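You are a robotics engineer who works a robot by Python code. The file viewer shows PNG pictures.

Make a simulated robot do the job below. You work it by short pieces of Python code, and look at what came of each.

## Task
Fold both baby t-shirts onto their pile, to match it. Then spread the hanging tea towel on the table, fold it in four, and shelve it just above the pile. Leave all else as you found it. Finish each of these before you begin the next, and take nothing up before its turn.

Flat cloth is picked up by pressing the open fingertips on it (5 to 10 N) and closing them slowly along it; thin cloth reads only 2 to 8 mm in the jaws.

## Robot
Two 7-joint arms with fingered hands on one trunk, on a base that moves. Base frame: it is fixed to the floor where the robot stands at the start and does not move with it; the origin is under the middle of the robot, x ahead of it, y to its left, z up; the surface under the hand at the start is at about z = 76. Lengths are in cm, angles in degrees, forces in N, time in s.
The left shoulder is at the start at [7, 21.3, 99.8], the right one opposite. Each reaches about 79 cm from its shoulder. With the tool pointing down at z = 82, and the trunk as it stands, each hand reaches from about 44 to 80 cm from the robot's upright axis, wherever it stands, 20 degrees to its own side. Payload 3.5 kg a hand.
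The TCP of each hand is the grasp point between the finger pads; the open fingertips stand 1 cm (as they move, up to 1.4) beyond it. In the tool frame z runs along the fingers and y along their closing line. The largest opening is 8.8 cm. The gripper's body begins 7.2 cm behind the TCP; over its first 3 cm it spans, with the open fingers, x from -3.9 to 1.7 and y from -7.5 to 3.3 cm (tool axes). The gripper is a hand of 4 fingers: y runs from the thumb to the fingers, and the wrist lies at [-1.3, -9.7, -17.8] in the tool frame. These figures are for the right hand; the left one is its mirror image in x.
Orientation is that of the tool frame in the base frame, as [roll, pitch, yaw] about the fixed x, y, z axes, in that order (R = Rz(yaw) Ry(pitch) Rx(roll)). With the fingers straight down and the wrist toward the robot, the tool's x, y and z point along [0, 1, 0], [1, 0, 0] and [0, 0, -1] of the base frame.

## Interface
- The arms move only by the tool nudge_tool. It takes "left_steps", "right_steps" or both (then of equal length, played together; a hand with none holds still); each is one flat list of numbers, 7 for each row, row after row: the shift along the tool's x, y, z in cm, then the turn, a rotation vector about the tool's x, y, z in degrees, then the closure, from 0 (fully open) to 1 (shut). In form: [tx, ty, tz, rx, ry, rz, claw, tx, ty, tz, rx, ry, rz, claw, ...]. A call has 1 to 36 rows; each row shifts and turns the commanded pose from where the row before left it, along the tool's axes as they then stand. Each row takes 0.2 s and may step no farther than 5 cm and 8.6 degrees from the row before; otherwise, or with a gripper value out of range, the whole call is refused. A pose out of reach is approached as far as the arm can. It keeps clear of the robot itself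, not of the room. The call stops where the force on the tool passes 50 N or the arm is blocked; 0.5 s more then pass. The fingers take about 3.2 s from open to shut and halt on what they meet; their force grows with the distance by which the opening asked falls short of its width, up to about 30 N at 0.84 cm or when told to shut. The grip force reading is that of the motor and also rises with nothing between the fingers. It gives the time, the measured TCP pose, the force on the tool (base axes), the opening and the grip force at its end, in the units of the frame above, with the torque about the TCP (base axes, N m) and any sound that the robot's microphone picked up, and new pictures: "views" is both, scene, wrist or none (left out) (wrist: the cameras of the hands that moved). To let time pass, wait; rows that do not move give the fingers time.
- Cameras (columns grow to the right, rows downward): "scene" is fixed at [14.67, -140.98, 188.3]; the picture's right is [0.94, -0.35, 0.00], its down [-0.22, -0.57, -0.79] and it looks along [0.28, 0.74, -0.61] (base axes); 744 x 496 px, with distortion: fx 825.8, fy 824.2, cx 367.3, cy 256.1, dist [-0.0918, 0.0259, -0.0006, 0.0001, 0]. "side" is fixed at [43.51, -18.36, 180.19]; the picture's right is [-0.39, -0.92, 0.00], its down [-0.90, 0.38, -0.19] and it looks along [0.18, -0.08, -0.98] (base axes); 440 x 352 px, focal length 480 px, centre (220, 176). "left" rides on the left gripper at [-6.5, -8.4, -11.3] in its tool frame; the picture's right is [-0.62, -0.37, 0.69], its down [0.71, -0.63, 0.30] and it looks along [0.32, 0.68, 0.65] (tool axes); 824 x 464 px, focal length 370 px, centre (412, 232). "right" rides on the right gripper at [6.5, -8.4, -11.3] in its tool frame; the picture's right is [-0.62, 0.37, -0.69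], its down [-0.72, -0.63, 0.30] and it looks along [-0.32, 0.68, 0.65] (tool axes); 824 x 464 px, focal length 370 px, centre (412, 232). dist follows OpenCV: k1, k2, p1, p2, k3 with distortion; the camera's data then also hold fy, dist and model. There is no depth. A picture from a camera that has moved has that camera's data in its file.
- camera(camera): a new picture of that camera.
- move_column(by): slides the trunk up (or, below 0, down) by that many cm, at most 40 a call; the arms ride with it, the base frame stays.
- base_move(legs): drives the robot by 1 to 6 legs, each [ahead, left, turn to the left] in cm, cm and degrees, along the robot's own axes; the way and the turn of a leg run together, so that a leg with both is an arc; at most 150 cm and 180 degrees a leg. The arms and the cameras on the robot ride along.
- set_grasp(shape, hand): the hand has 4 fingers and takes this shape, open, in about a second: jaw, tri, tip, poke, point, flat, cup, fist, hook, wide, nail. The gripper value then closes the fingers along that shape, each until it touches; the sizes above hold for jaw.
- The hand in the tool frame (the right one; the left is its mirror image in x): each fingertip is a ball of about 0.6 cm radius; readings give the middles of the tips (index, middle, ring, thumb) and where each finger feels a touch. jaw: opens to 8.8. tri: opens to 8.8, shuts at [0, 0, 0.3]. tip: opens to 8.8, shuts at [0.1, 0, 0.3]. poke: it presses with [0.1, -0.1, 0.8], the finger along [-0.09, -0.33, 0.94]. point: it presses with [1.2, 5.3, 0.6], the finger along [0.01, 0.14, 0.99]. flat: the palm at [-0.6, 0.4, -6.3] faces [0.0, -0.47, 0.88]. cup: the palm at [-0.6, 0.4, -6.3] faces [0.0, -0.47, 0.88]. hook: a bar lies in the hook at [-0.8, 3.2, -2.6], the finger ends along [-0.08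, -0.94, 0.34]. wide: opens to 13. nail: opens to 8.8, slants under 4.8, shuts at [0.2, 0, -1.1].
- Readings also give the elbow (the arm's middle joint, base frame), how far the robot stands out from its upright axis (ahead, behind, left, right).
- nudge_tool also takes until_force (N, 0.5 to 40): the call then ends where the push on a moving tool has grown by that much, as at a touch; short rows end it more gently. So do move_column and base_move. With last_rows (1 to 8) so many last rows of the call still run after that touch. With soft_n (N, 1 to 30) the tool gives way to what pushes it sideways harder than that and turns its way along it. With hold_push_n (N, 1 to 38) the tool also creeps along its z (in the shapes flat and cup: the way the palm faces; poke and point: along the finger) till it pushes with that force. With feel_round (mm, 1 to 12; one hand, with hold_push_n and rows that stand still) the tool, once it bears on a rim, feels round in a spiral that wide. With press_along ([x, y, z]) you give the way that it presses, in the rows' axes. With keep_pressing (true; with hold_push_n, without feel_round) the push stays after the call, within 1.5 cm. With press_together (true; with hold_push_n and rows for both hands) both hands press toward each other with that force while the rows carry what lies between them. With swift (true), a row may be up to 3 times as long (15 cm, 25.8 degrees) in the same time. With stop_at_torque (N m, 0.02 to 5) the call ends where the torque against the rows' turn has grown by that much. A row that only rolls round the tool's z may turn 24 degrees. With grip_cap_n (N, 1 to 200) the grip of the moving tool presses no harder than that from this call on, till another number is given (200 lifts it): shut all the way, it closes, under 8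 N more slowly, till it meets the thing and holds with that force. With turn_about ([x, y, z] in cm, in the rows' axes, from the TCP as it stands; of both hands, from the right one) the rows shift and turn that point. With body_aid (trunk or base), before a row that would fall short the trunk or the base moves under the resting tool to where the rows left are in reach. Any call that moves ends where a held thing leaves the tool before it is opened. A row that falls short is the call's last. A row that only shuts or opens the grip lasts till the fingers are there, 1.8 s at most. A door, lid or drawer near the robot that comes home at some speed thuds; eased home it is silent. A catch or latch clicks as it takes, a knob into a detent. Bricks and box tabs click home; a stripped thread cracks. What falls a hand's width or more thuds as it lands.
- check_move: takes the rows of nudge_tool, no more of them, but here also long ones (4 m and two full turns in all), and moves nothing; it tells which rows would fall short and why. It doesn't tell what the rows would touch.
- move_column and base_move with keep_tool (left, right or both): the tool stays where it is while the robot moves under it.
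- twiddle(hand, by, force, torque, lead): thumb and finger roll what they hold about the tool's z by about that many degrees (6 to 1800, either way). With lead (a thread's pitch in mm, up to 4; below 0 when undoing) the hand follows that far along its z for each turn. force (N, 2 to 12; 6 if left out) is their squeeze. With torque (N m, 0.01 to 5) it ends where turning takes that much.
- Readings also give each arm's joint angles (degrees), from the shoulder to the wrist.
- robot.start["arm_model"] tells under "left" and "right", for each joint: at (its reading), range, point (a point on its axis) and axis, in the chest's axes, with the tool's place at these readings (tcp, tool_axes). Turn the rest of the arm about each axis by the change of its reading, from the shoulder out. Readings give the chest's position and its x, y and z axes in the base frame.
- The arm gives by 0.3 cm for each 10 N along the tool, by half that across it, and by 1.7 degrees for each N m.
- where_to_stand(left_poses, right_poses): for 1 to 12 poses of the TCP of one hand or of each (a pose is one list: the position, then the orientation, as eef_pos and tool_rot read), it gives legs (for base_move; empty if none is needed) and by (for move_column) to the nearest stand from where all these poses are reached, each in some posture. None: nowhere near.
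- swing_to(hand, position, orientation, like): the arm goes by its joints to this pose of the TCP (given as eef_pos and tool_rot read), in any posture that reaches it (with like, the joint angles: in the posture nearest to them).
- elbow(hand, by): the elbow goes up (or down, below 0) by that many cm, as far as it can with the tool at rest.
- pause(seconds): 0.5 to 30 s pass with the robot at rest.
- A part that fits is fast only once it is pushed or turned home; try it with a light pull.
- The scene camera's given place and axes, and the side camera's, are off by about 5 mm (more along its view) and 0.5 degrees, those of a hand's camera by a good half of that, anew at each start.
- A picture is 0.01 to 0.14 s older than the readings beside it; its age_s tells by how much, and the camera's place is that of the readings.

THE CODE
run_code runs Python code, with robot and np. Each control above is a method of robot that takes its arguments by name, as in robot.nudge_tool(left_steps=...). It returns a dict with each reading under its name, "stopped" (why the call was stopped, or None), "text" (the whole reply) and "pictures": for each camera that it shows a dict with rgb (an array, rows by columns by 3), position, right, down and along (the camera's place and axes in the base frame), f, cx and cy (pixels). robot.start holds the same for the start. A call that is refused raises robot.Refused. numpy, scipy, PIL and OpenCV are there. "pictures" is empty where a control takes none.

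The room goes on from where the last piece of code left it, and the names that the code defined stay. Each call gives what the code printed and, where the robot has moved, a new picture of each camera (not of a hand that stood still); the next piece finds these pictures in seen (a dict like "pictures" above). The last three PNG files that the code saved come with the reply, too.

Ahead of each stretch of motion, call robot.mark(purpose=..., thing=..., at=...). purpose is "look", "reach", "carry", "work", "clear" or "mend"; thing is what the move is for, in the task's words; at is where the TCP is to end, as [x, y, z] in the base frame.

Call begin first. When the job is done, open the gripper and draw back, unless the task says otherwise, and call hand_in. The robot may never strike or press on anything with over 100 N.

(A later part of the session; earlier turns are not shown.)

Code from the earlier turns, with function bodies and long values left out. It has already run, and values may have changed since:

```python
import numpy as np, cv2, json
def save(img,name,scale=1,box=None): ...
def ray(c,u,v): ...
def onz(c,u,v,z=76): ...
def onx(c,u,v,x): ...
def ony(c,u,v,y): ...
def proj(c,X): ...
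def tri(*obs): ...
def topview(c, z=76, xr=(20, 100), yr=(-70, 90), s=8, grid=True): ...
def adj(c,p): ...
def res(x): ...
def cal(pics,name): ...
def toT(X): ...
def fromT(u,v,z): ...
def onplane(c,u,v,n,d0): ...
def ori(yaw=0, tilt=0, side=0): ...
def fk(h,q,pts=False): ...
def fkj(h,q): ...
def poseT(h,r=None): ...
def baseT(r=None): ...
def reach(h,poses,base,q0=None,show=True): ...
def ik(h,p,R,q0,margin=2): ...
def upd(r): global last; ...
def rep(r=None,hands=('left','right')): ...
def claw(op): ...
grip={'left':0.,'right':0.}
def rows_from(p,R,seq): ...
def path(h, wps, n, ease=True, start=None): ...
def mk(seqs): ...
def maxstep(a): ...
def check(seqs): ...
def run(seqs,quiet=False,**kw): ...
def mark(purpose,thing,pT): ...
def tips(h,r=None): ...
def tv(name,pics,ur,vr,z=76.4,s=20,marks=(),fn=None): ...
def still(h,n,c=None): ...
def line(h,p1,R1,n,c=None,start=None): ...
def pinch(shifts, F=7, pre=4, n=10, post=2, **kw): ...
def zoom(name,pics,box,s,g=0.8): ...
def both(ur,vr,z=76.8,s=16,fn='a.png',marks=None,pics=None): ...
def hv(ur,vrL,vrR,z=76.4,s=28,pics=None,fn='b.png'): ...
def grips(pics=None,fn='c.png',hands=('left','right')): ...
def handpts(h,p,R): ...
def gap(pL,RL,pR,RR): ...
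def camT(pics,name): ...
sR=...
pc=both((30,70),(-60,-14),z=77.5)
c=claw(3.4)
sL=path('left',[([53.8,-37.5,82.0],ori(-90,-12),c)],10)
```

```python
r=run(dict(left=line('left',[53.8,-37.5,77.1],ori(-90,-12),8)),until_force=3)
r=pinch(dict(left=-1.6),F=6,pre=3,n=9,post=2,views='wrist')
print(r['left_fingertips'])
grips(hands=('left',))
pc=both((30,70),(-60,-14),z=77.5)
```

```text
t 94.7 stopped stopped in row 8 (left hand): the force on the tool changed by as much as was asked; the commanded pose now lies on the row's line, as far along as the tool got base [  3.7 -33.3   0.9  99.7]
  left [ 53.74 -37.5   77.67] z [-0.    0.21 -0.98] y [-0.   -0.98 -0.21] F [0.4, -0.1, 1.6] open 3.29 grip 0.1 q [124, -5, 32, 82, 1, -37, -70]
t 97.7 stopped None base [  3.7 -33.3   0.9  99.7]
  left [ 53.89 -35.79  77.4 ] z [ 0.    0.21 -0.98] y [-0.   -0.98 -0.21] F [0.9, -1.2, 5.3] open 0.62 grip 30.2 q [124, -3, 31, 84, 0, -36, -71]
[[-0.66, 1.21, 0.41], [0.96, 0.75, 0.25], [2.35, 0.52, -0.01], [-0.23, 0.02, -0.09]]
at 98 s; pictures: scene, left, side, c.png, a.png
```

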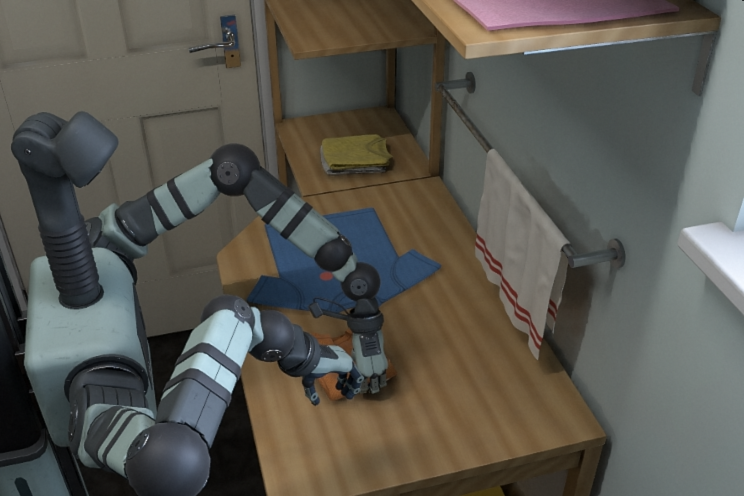

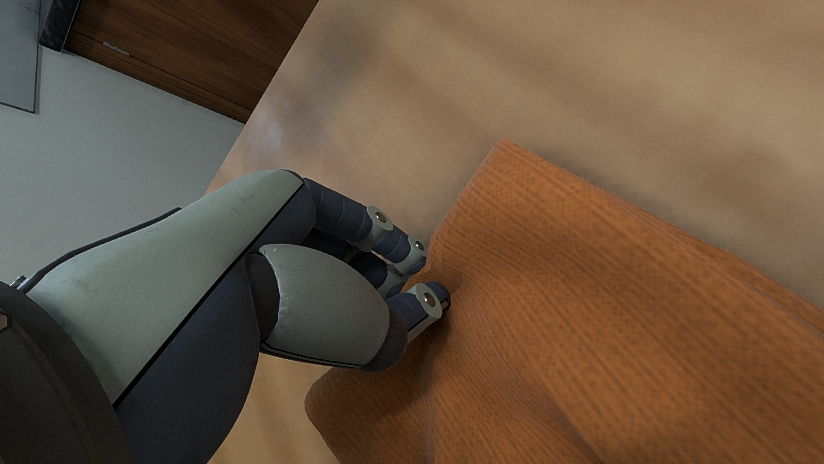

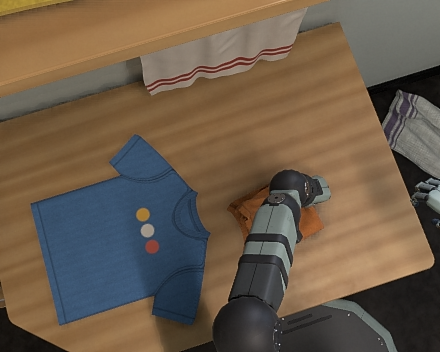

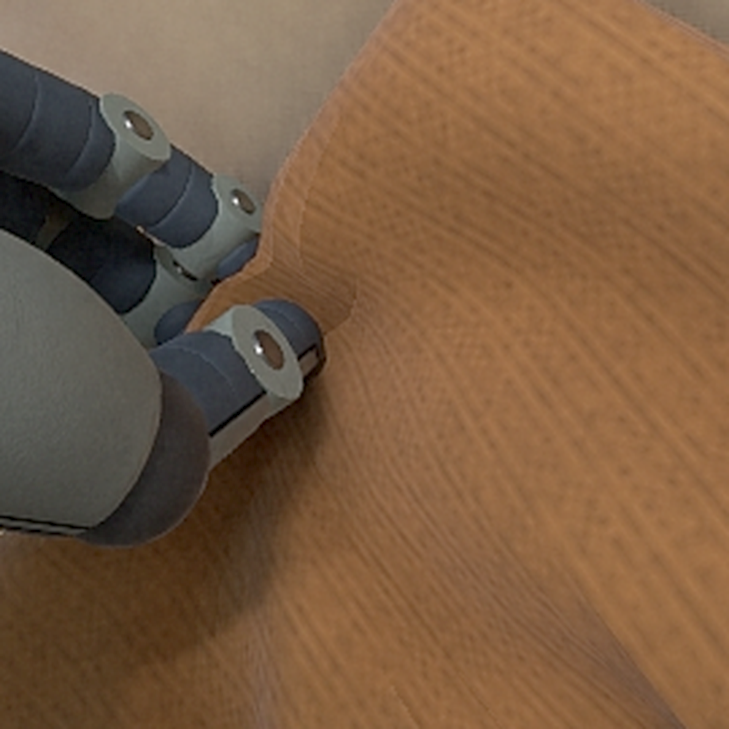

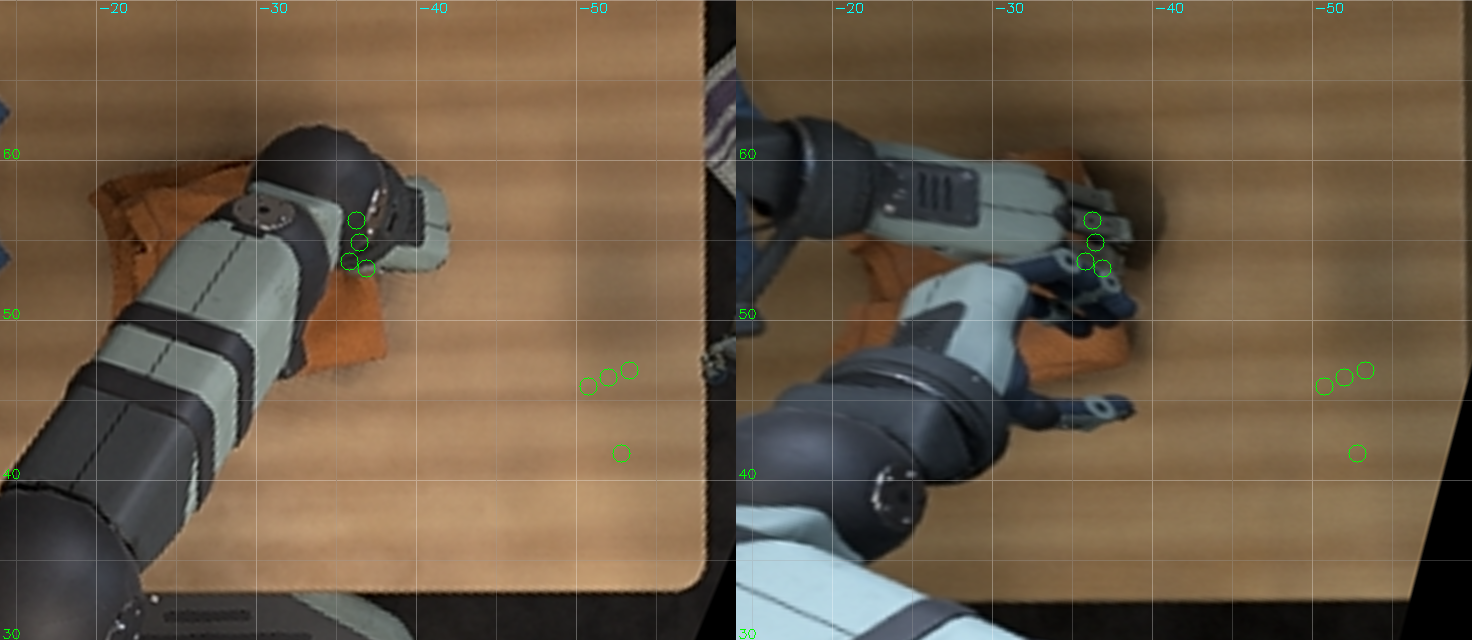

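```python
mark('carry','orange baby t-shirt',[66.5,44,82.5])
sL=path('left',[([53.8,-34.2,84],ori(-90,-10),1,1),([53.8,-29.5,91],ori(-90,-3),1,2),([54,-25,97],ori(-80,5),1,3),([56,-18,100],ori(-40,18),1,4.3),([60,-12,100],ori(0,30),1,5.6)],26)
check(dict(left=sL))
r=run(dict(left=sL),views='both')
zoom('scene',r['pictures'],(280,150,480,350),5).save('b.png')
```

```text
{'left_steps': (np.float64(2.23), np.float64(8.62))}
every row is in reach
left fingertips at the last pose, as now bent (base frame): [[59.8, -18.0, 99.9], [59.4, -16.5, 99.8], [59.2, -15.0, 99.9], [58.5, -17.6, 99.7]]
t 103.8 stopped None base [  3.7 -33.3   0.9  99.8]
  left [ 59.98 -11.87  99.65] z [ 0.5   0.   -0.87] y [ 0.87 -0.    0.5 ] F [-0.4, -0.1, -0.5] open 0.36 grip 29.8 q [164, 28, 22, 122, 27, 22, -15]
at 104 s; pictures: scene, left, side, b.png
```

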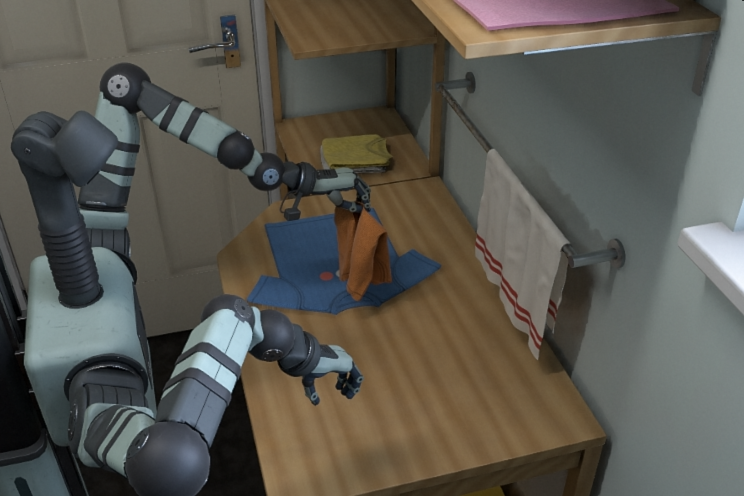

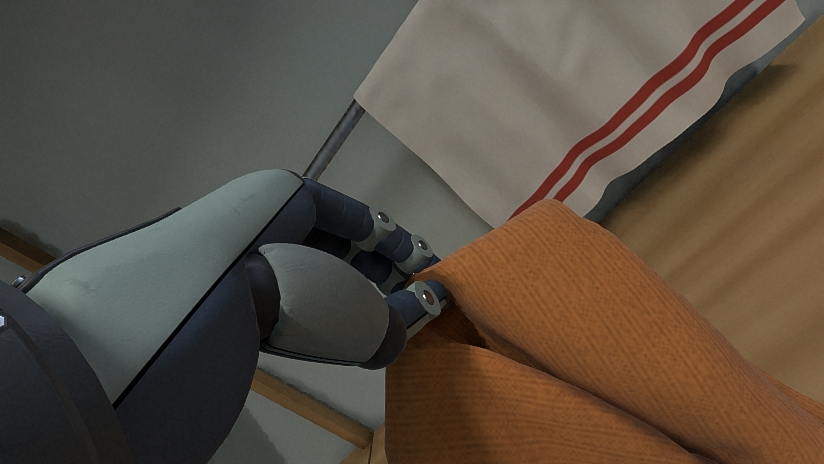

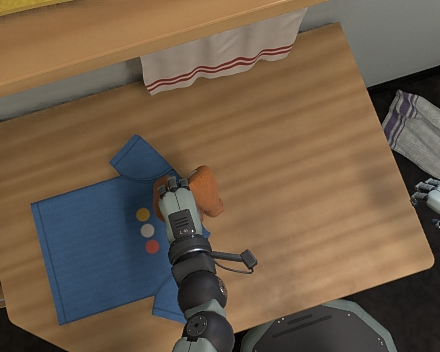

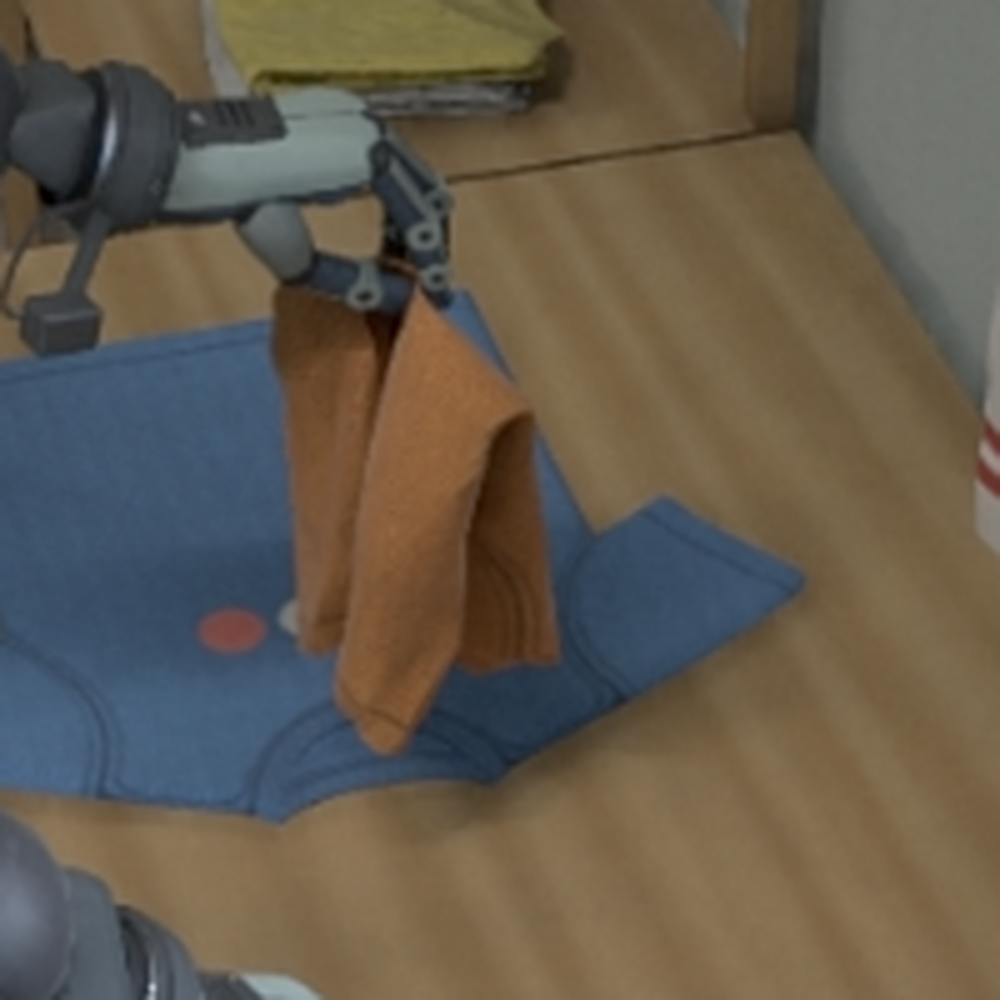

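```python
mark('mend','orange baby t-shirt',[52,-35,78.9])
sL=path('left',[([68,-26,99.5],ori(0,30),1,1),([73.5,-35,97],ori(0,30),1,1.9),([70,-35,93],ori(0,32),1,2.6),([63,-35,87.5],ori(0,36),1,3.7),([56.5,-35,82.5],ori(0,40),1,4.8),([52,-35,79.2],ori(0,42),1,5.7)],30)
sR=path('right',[([44,-58,95],ori(25,0),grip['right'],1),([44,-62,92],ori(30,0),grip['right'],2)],30)
print(min(gap(a[0],a[1],b[0],b[1]) for a,b in zip(sL,sR)))
check(dict(left=sL,right=sR))
r=run(dict(left=sL,right=sR),views='wrist')
pc=both((40,80),(-55,-14),z=77.5)
zoom('scene',pc,(300,270,500,440),5).save('b.png')
```

```text
(np.float64(13.5), 0, 6)
{'left_steps': (np.float64(3.23), np.float64(0.86)), 'right_steps': (np.float64(0.46), np.float64(0.43))}
left hand would fall short: row 24, 25, 26, 27, 28, 29, 30 (row 24: the arm would meet the robot's body; short by 1.3 cm and 1.0 degrees; another posture of the arm reaches the last pose; with body_aid the robot looks for a place from which the rows are in reach)
left fingertips at the last pose, as now bent (base frame): [[49.5, -40.6, 79.7], [49.3, -39.1, 79.5], [48.9, -37.4, 79.4], [48.5, -40.0, 79.4]]
right fingertips at the last pose, as now bent (base frame): [[40.0, -64.4, 91.7], [40.6, -65.7, 91.7], [41.2, -66.9, 92.0], [36.0, -66.8, 91.8]]
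t 109.7 stopped None base [  3.7 -33.3   0.9  99.8]
  left [ 57.4  -35.21  83.28] z [ 0.63 -0.   -0.77] y [0.77 0.   0.63] F [-0.4, 0.1, 0.0] open 0.35 grip 29.7 q [122, -20, 49, 109, 84, 46, 52]
  right [ 44.   -61.    93.33] z [ 0.  0. -1.] y [0.88 0.48 0.01] F [0.3, -0.2, -0.2] open 3.36 grip 0.0 q [160, 77, 56, 129, 73, -17, -60]
at 110 s; pictures: scene, right, left, side, a.png, b.png
```

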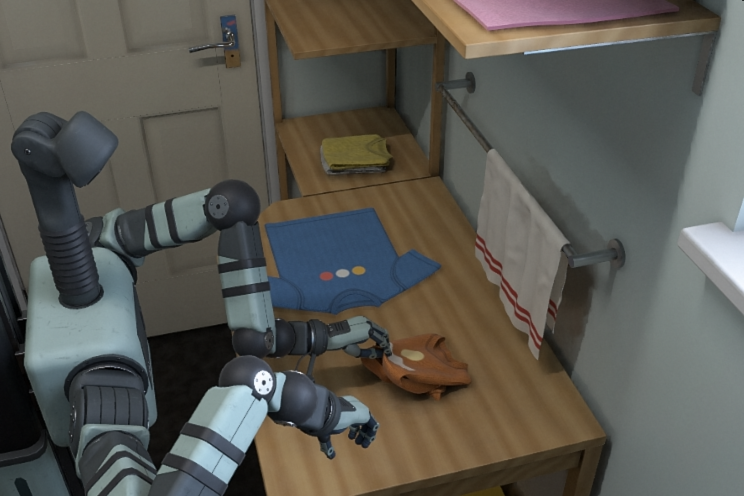

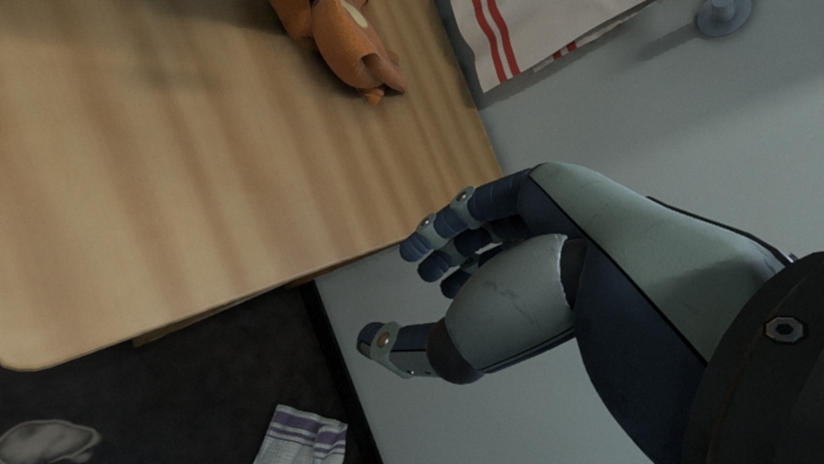

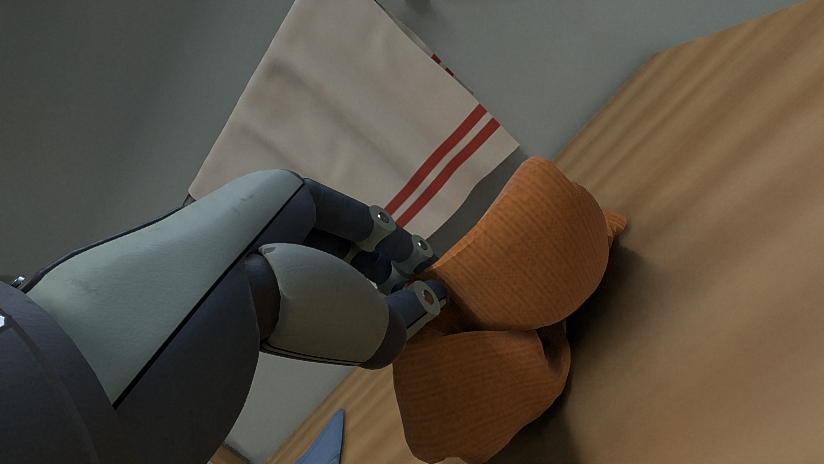

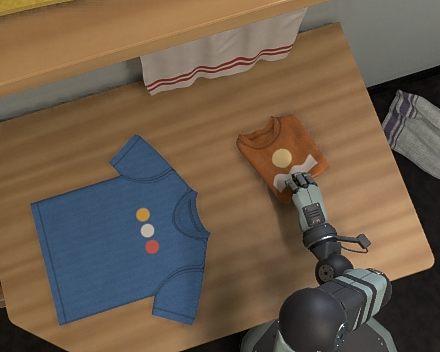

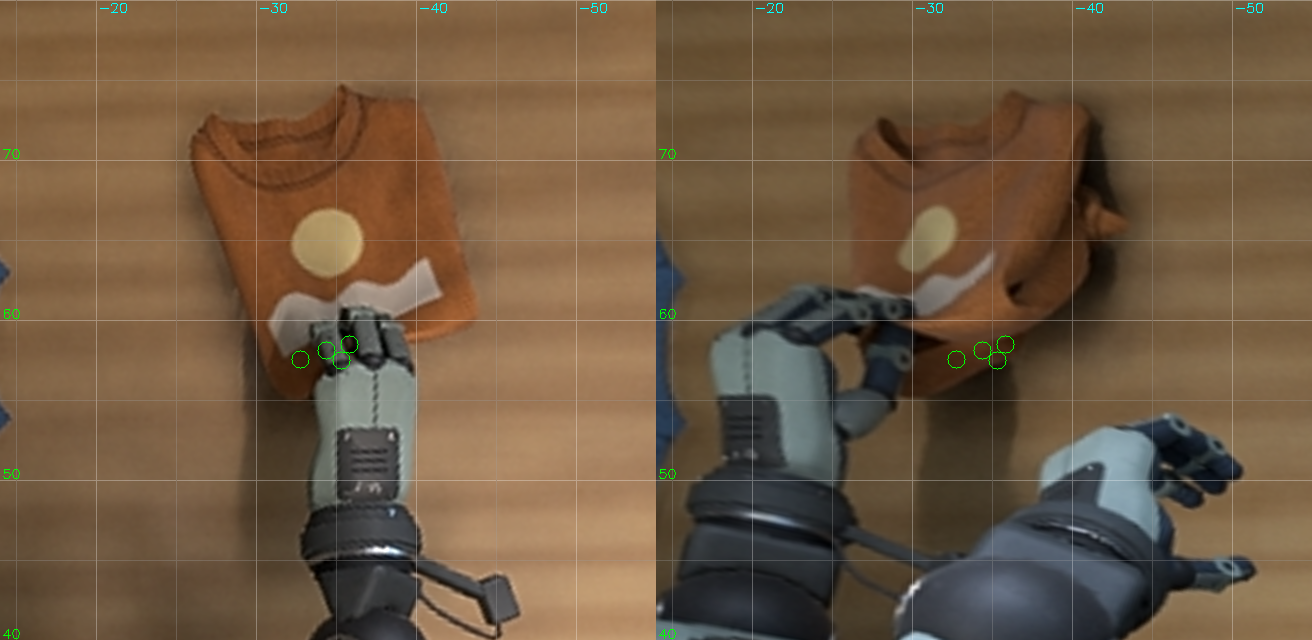

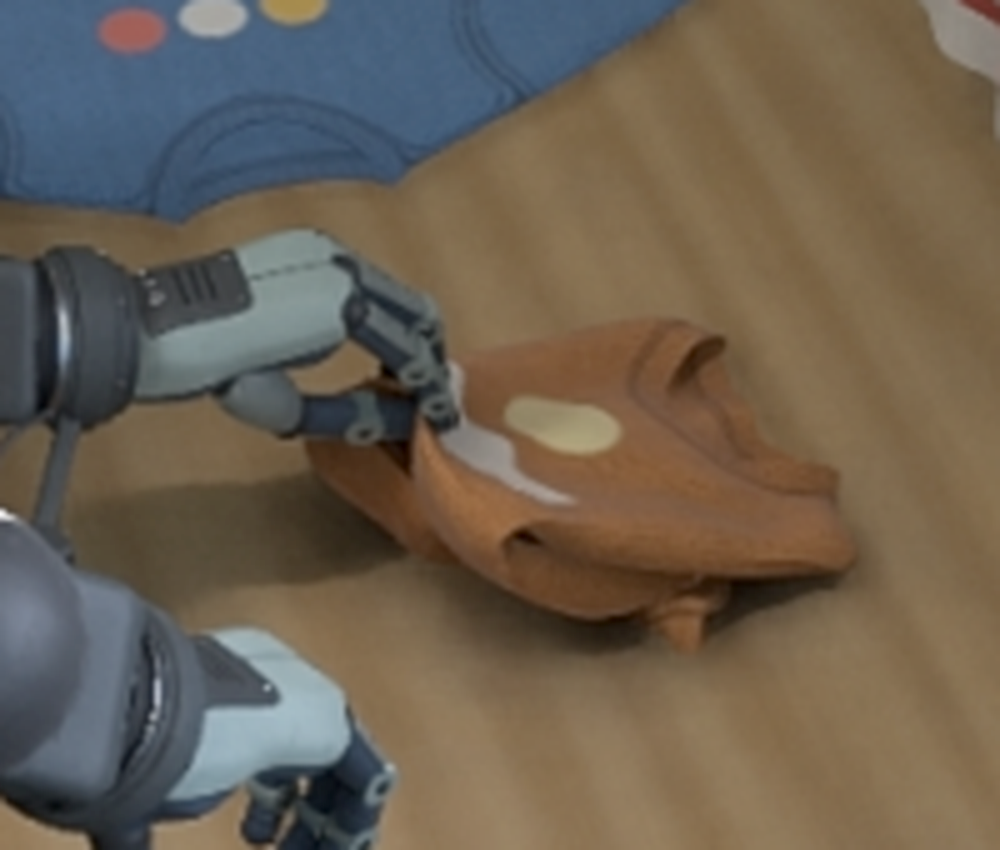

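```python
grip['left']=1.
sL=path('left',[([54.5,-34.5,80.5],ori(-8,30),1,1),([53,-34.3,78.6],ori(-12,25),1,2)],8)
check(dict(left=sL))
r=run(dict(left=sL))
sL=path('left',[([52,-34,79.2],ori(-14,15),claw(3.2),6),([51,-32,83],ori(-20,10),claw(3.4),9),([50,-27,88],ori(-25,10),claw(3.4),13)],13,ease=False)
r=run(dict(left=sL),views='wrist')
pc=both((40,80),(-55,-14),z=77.5)
zoom('scene',pc,(300,270,500,440),5).save('b.png')
```

```text
{'left_steps': (np.float64(1.15), np.float64(3.83))}
every row is in reach
left fingertips at the last pose, as now bent (base frame): [[50.5, -40.0, 78.7], [50.6, -38.4, 78.6], [50.5, -36.7, 78.7], [49.6, -39.2, 78.7]]
t 111.7 stopped None base [  3.7 -33.3   0.9  99.6]
  left [ 52.99 -34.24  78.69] z [ 0.41 -0.09 -0.91] y [ 0.89 -0.19  0.42] F [0.0, 0.2, 0.7] open 0.35 grip 30.2 q [125, -7, 48, 121, 58, 49, 26]
t 114.8 stopped None base [  3.7 -33.3   0.9  99.7]
  left [ 49.96 -26.98  87.93] z [ 0.16 -0.07 -0.98] y [ 0.9  -0.41  0.18] F [0.0, 0.3, 0.2] open 3.3 grip 0.1 q [144, 27, 49, 130, 37, 16, -18]
at 115 s; pictures: scene, left, side, a.png, b.png
```

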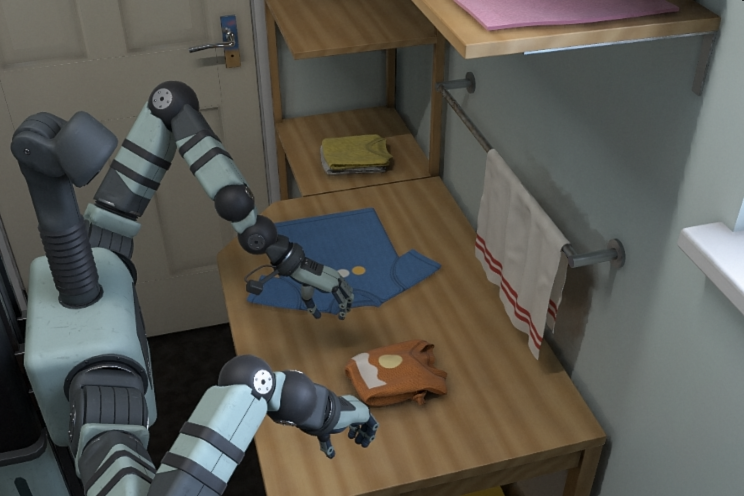

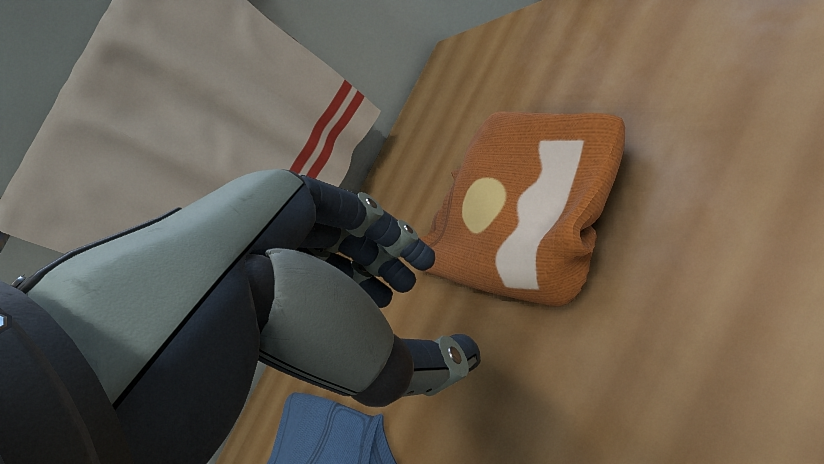

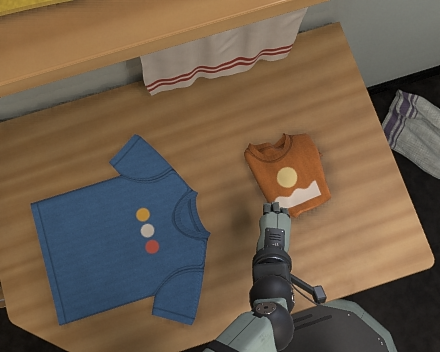

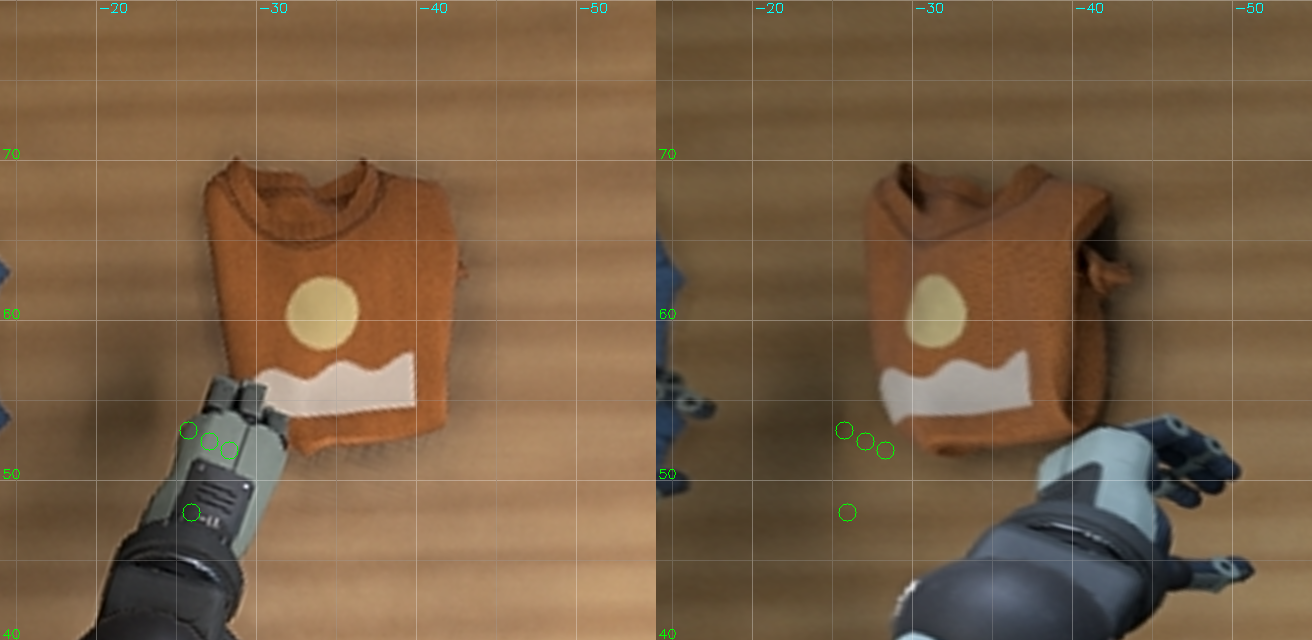

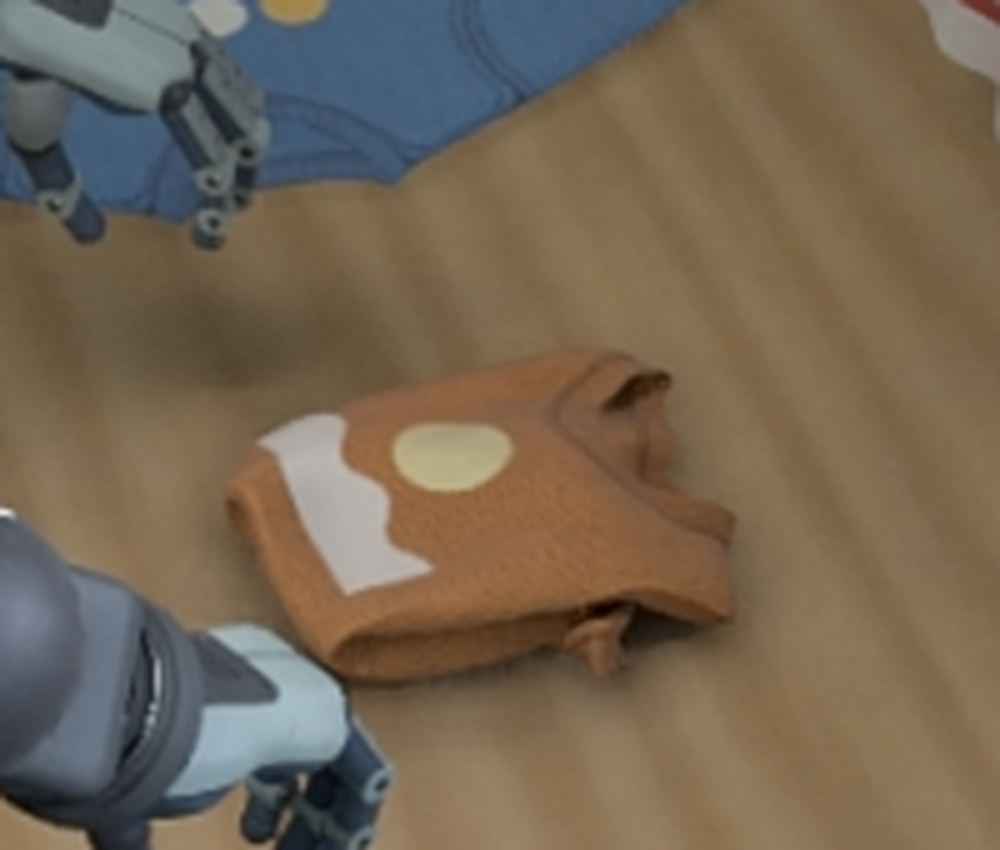

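```python
cL=camT(seen,'left'); cD=camT(seen,'side'); cS=camT(seen,'scene')
print('right corner top',tri((cL,622,117),(cD,330.5,197.5),(cS,367.5,400)))
print('dent',tri((cL,590,232),(cD,296,215.5)))
print('sun',tri((cL,484,206),(cD,287,177),(cS,390.5,361.5)))
print('print R low',tri((cL,584,140),(cD,320.5,193.5),(cS,369.5,388.5)))
for z in (77.5,78.5): print(z,[onz(cL,*p,z).round(1) for p in [(624,118),(600,215),(589,270),(572,303),(545,306),(495,112)]])
print('door floor',onz(cS,57,352,0),onz(cS,228,322,0))
for vv in (66,68,70,72): print(vv,'handle',ony(cS,191,49,vv).round(1),'post',ony(cS,273,60,vv).round(1))
tv('left',seen,(46,74),(-48,-22),78,28,fn='a.png')
```

```text
right corner top (array([ 53.2, -41.6,  79. ]), [0.37, 0.25, 0.23])
dent (array([ 51.7, -33.7,  78.4]), [0.59, 0.59])
sun (array([ 60. , -33.9,  79.7]), [0.11, 0.14, 0.09])
print R low (array([ 54.4, -39.6,  79.6]), [0.28, 0.28, 0.09])
77.5 [array([ 53.9, -42.8,  77.5]), array([ 52.2, -35.8,  77.5]), array([ 51.2, -32.3,  77.5]), array([ 51.3, -30.1,  77.5]), array([ 52.8, -29.2,  77.5]), array([ 67.6, -44.2,  77.5])]
78.5 [array([ 53.1, -42.1,  78.5]), array([ 51.5, -35.4,  78.5]), array([ 50.6, -32.1,  78.5]), array([ 50.6, -30. ,  78.5]), array([ 52.1, -29.2,  78.5]), array([ 66.2, -43.4,  78.5])]
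door floor [-21.64142869  75.45190685   0.        ] [35.42734096 75.7467584   0.        ]
66 handle [ 35.2  66.  103. ] post [56.2 66.  97.4]
68 handle [ 35.2  68.  102.2] post [56.5 68.  96.5]
70 handle [ 35.3  70.  101.4] post [56.8 70.  95.6]
72 handle [ 35.4  72.  100.5] post [57.1 72.  94.7]
at 115 s; pictures: a.png
```

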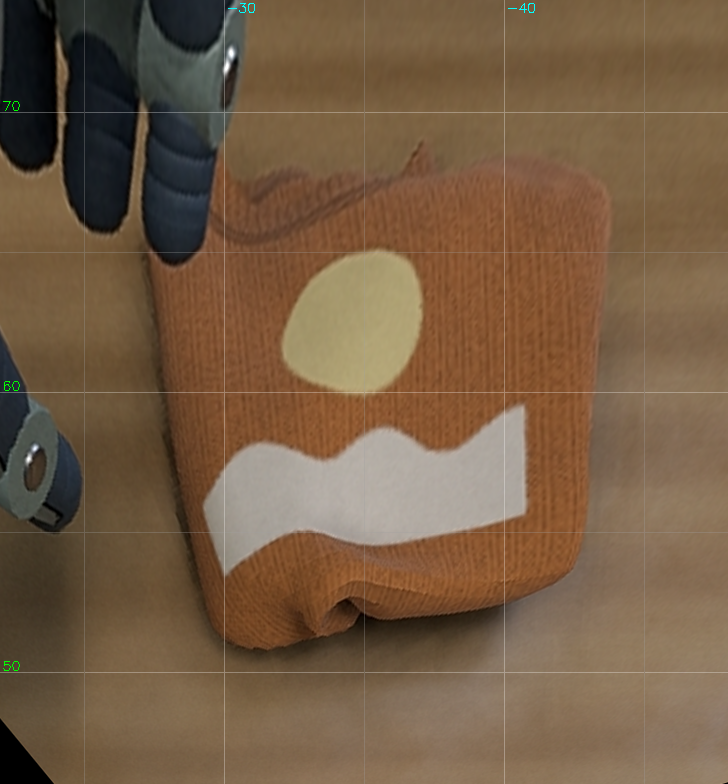

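```python
mark('reach','orange baby t-shirt',[53.3,-35.5,77.8])
c=claw(3.4)
sL=path('left',[([51.8,-29.3,84.5],ori(-23,15),c,1),([52.3,-30.1,82],ori(-23,15),c,2)],12)
sR=path('right',[([52,-46,86],ori(37,12),c,1.2),([54.3,-41.1,82],ori(37,15),c,2)],12)
print(min(gap(a[0],a[1],b[0],b[1]) for a,b in zip(sL,sR)))
a=mk(dict(left=sL,right=sR)); t=robot.check_move(**a)['text']; print(maxstep(a),t)
def go(seqs,force=False,**kw):
    a=mk(seqs); t=robot.check_move(**a)['text']; ms=maxstep(a)
    ok=t.startswith('every row is in reach')
    if len(seqs)==2: print('gap',min(gap(p[0],p[1],q[0],q[1]) for p,q in zip(seqs['left'],seqs['right'])))
    if not ok and not force:
        print(ms,t); raise RuntimeError('not run')
    return run(seqs,**kw)
r=go(dict(left=sL,right=sR),views='wrist')
hv((46,72),(-48,-24),(-48,-24),z=78,s=28)
```

```text
(np.float64(6.1), 6, 6)
{'left_steps': (np.float64(0.86), np.float64(1.07)), 'right_steps': (np.float64(3.04), np.float64(2.49))} every row is in reach
left fingertips at the last pose, as now bent (base frame): [[51.1, -36.3, 82.3], [51.8, -35.0, 82.3], [52.3, -33.8, 82.6], [47.4, -33.8, 81.2]]
right fingertips at the last pose, as now bent (base frame): [[52.0, -44.4, 82.2], [52.7, -45.6, 82.2], [53.4, -46.8, 82.4], [48.4, -47.2, 81.1]]
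gap (np.float64(6.1), 6, 6)
t 117.6 stopped None base [  3.7 -33.3   0.9  99.7]
  left [ 52.35 -30.04  81.97] z [ 0.24 -0.1  -0.97] y [ 0.89 -0.38  0.26] F [-0.2, 0.0, 0.2] open 3.3 grip 0.1 q [131, 18, 48, 127, 34, 34, -16]
  right [ 54.27 -41.13  81.84] z [ 0.2   0.15 -0.97] y [0.77 0.58 0.25] F [0.0, -0.2, -0.4] open 3.36 grip 0.0 q [120, 45, 55, 123, 27, 21, -56]
at 118 s; pictures: scene, right, left, side, b.png
```

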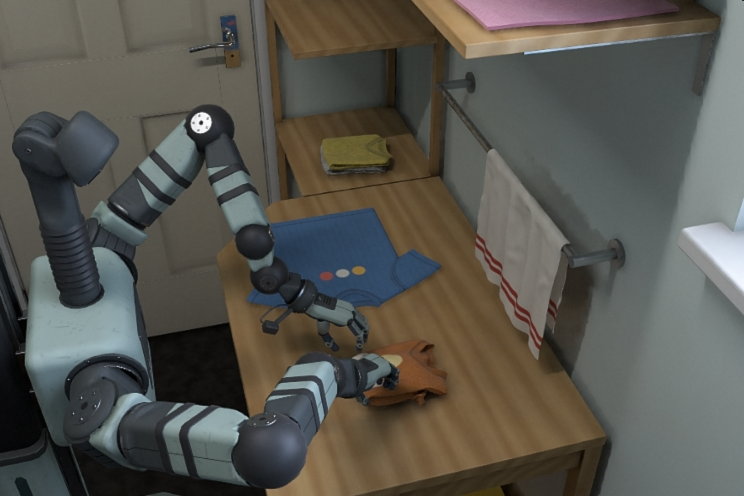

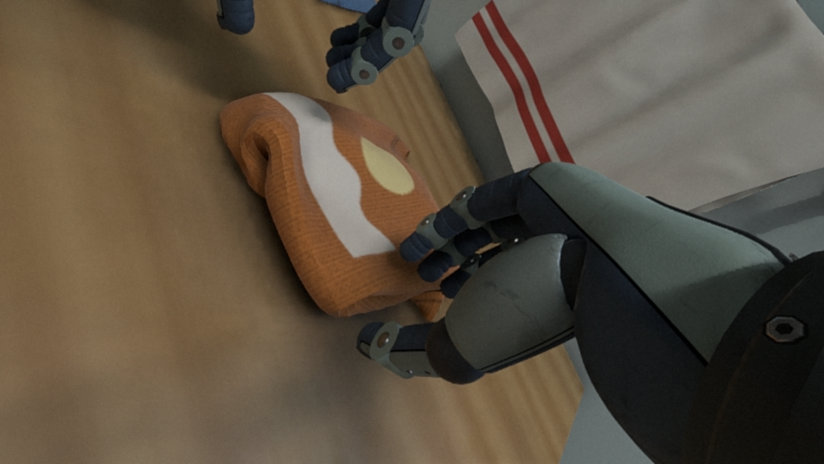

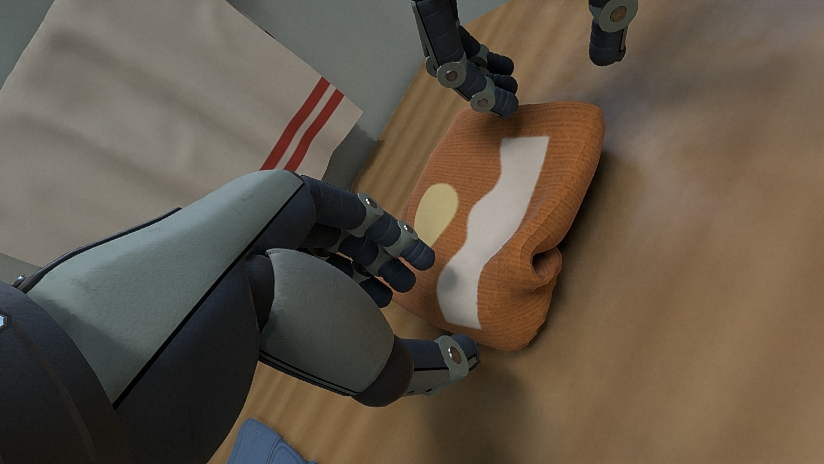

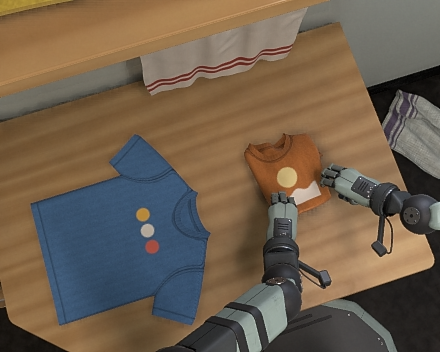

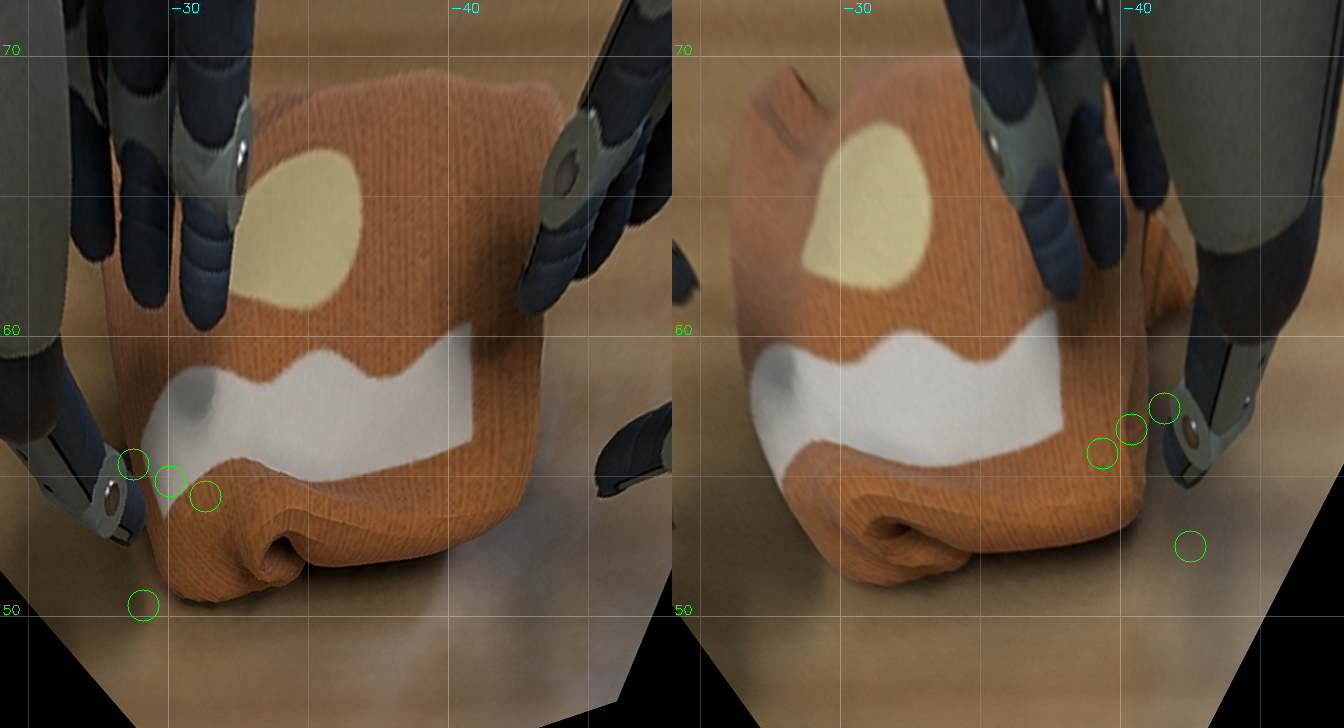

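```python
sL=path('left',[([52.2,-30.9,80.6],ori(-23,15),grip['left'],1),([52.2,-30.9,77.2],ori(-23,15),grip['left'],3)],9,ease=False)
sR=path('right',[([54.4,-39.9,80.6],ori(37,15),grip['right'],1),([54.4,-39.9,77.2],ori(37,15),grip['right'],3)],9,ease=False)
r=go(dict(left=sL,right=sR),until_force=3)
r=pinch(dict(left=1.2,right=1.2),F=6,pre=4,n=9,post=2,views='wrist')
print(r['left_fingertips'],r['right_fingertips'])
grips()
```

```text
gap (np.float64(4.1), 6, 6)
t 120.2 stopped stopped in row 9 (right hand): the force on the tool changed by as much as was asked; the commanded pose now lies on the row's line, as far along as the tool got base [  3.7 -33.3   0.9  99.7]
  left [ 52.14 -30.9   78.19] z [ 0.24 -0.1  -0.97] y [ 0.89 -0.38  0.26] F [-0.2, 0.2, 0.6] open 3.32 grip 0.0 q [125, 15, 46, 125, 32, 40, -16]
  right [ 54.47 -39.89  78.34] z [ 0.21  0.15 -0.97] y [0.77 0.58 0.26] F [0.4, -0.3, 0.4] open 3.38 grip 0.1 q [114, 42, 53, 122, 21, 26, -60]
t 123.5 stopped None base [  3.7 -33.3   0.9  99.7]
  left [ 53.45 -31.47  77.63] z [ 0.24 -0.1  -0.97] y [ 0.89 -0.38  0.26] F [-0.9, 0.6, 4.3] open 0.79 grip 30.3 q [123, 14, 45, 121, 30, 39, -19]
  right [ 55.45 -38.99  78.11] z [ 0.21  0.16 -0.96] y [0.77 0.58 0.27] F [-1.3, -0.6, 5.4] open 0.74 grip 29.9 q [113, 40, 54, 119, 20, 26, -60]
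[[-0.69, 1.14, 0.29], [1.0, 0.95, 0.12], [2.28, 0.6, 0.16], [-0.19, -0.11, -0.08]] [[0.44, 1.16, 0.36], [-0.96, 1.07, 0.31], [-2.32, 0.64, 0.08], [0.18, -0.05, -0.08]]
at 124 s; pictures: scene, right, left, side, c.png
```

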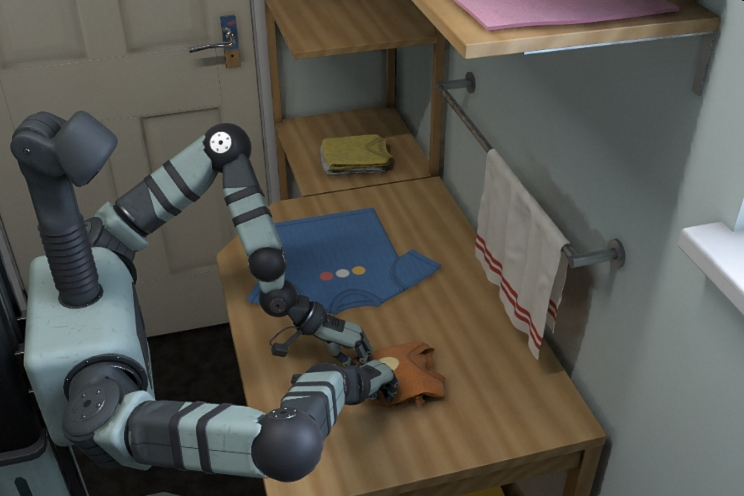

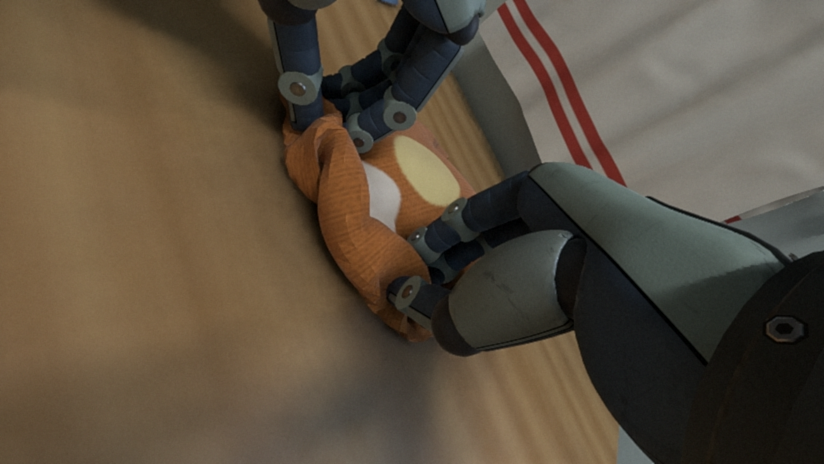

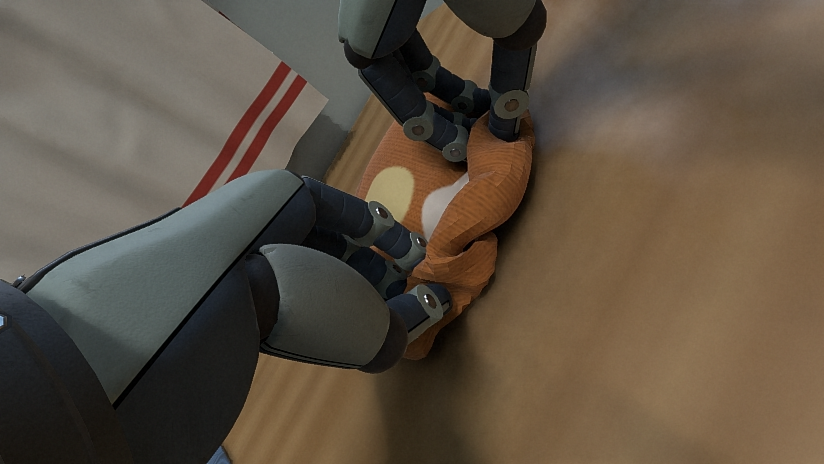

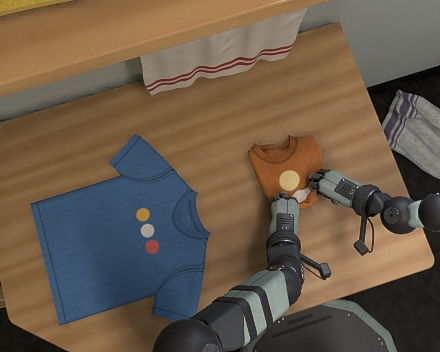

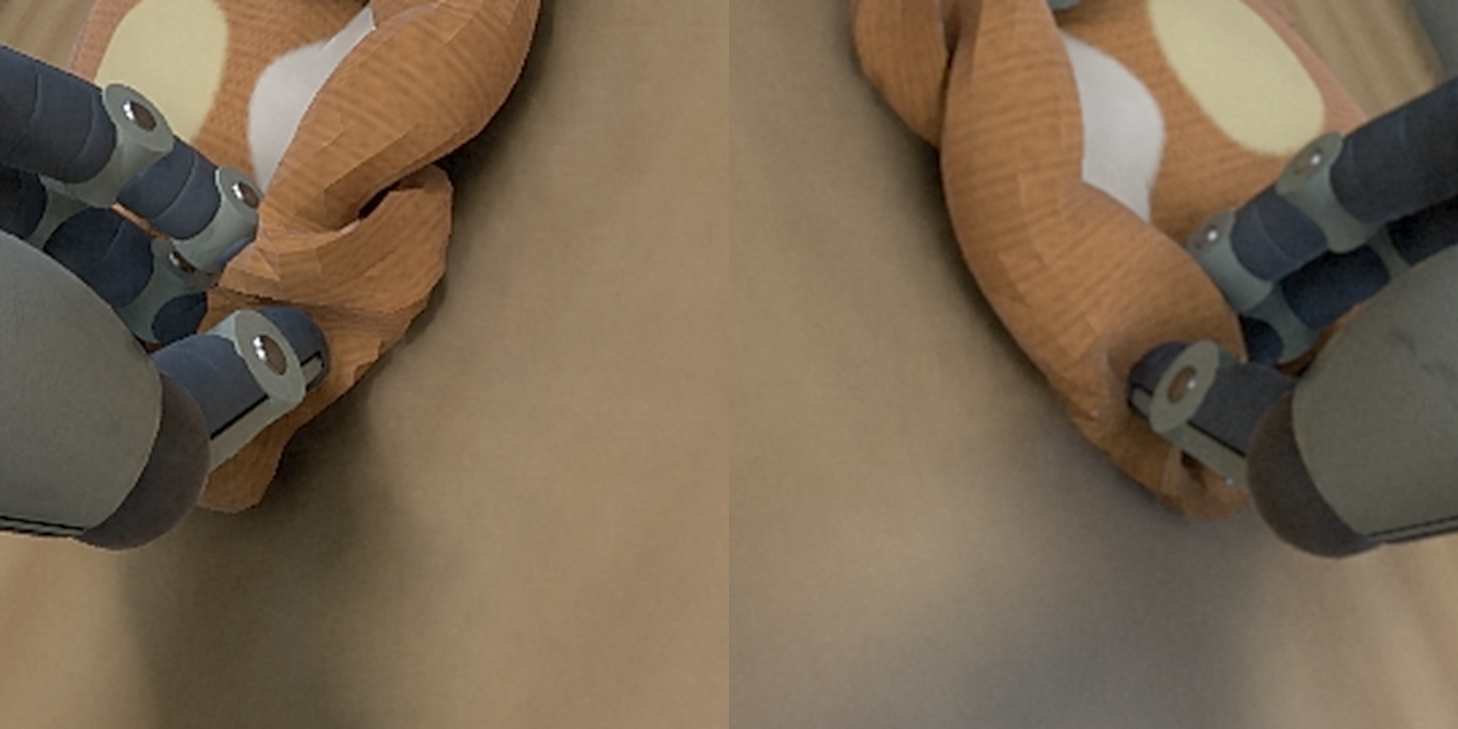

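```python
mark('carry','orange baby t-shirt',[66.5,44,82.5])
def pairpath(wps,n,yaw=26,ease=True):
    # wps: (u,v,z,half separation,tilt,claw,t[,turn])
    Ls=[];Rs=[]
    for w in wps:
        u,v,z,hs,t,c,k=w[:7]; a=w[7] if len(w)>7 else 0
        d=np.array([-np.sin(np.radians(a)),np.cos(np.radians(a)),0])*hs
        Ls.append((np.array([u,v,z])+d,ori(a-yaw,t),c,k)); Rs.append((np.array([u,v,z])-d,ori(a+yaw,t),c,k))
    return dict(left=path('left',Ls,n,ease),right=path('right',Rs,n,ease))
s=pairpath([(55.5,-35.2,84,4.1,20,1,1,8),(59.5,-35,92,4.6,28,1,2.2,3),(63,-35,99,4.9,35,1,3.4,0)],16)
r=go(s,views='both')
zoom('scene',r['pictures'],(300,220,500,420),5).save('b.png')
```

```text
gap (np.float64(2.5), 0, 0)
t 127.3 stopped None base [  3.7 -33.3   0.9  99.7]
  left [ 63.18 -30.04  98.69] z [ 0.51 -0.25 -0.82] y [ 0.74 -0.36  0.57] F [-0.1, -1.2, 0.5] open 0.68 grip 29.9 q [139, 27, 49, 110, 19, 24, -36]
  right [ 63.14 -39.81  98.61] z [ 0.51  0.25 -0.82] y [0.74 0.37 0.57] F [0.4, 2.0, -0.9] open 0.24 grip 29.5 q [131, 41, 62, 112, 28, 24, -47]
at 127 s; pictures: scene, right, left, side, b.png
```

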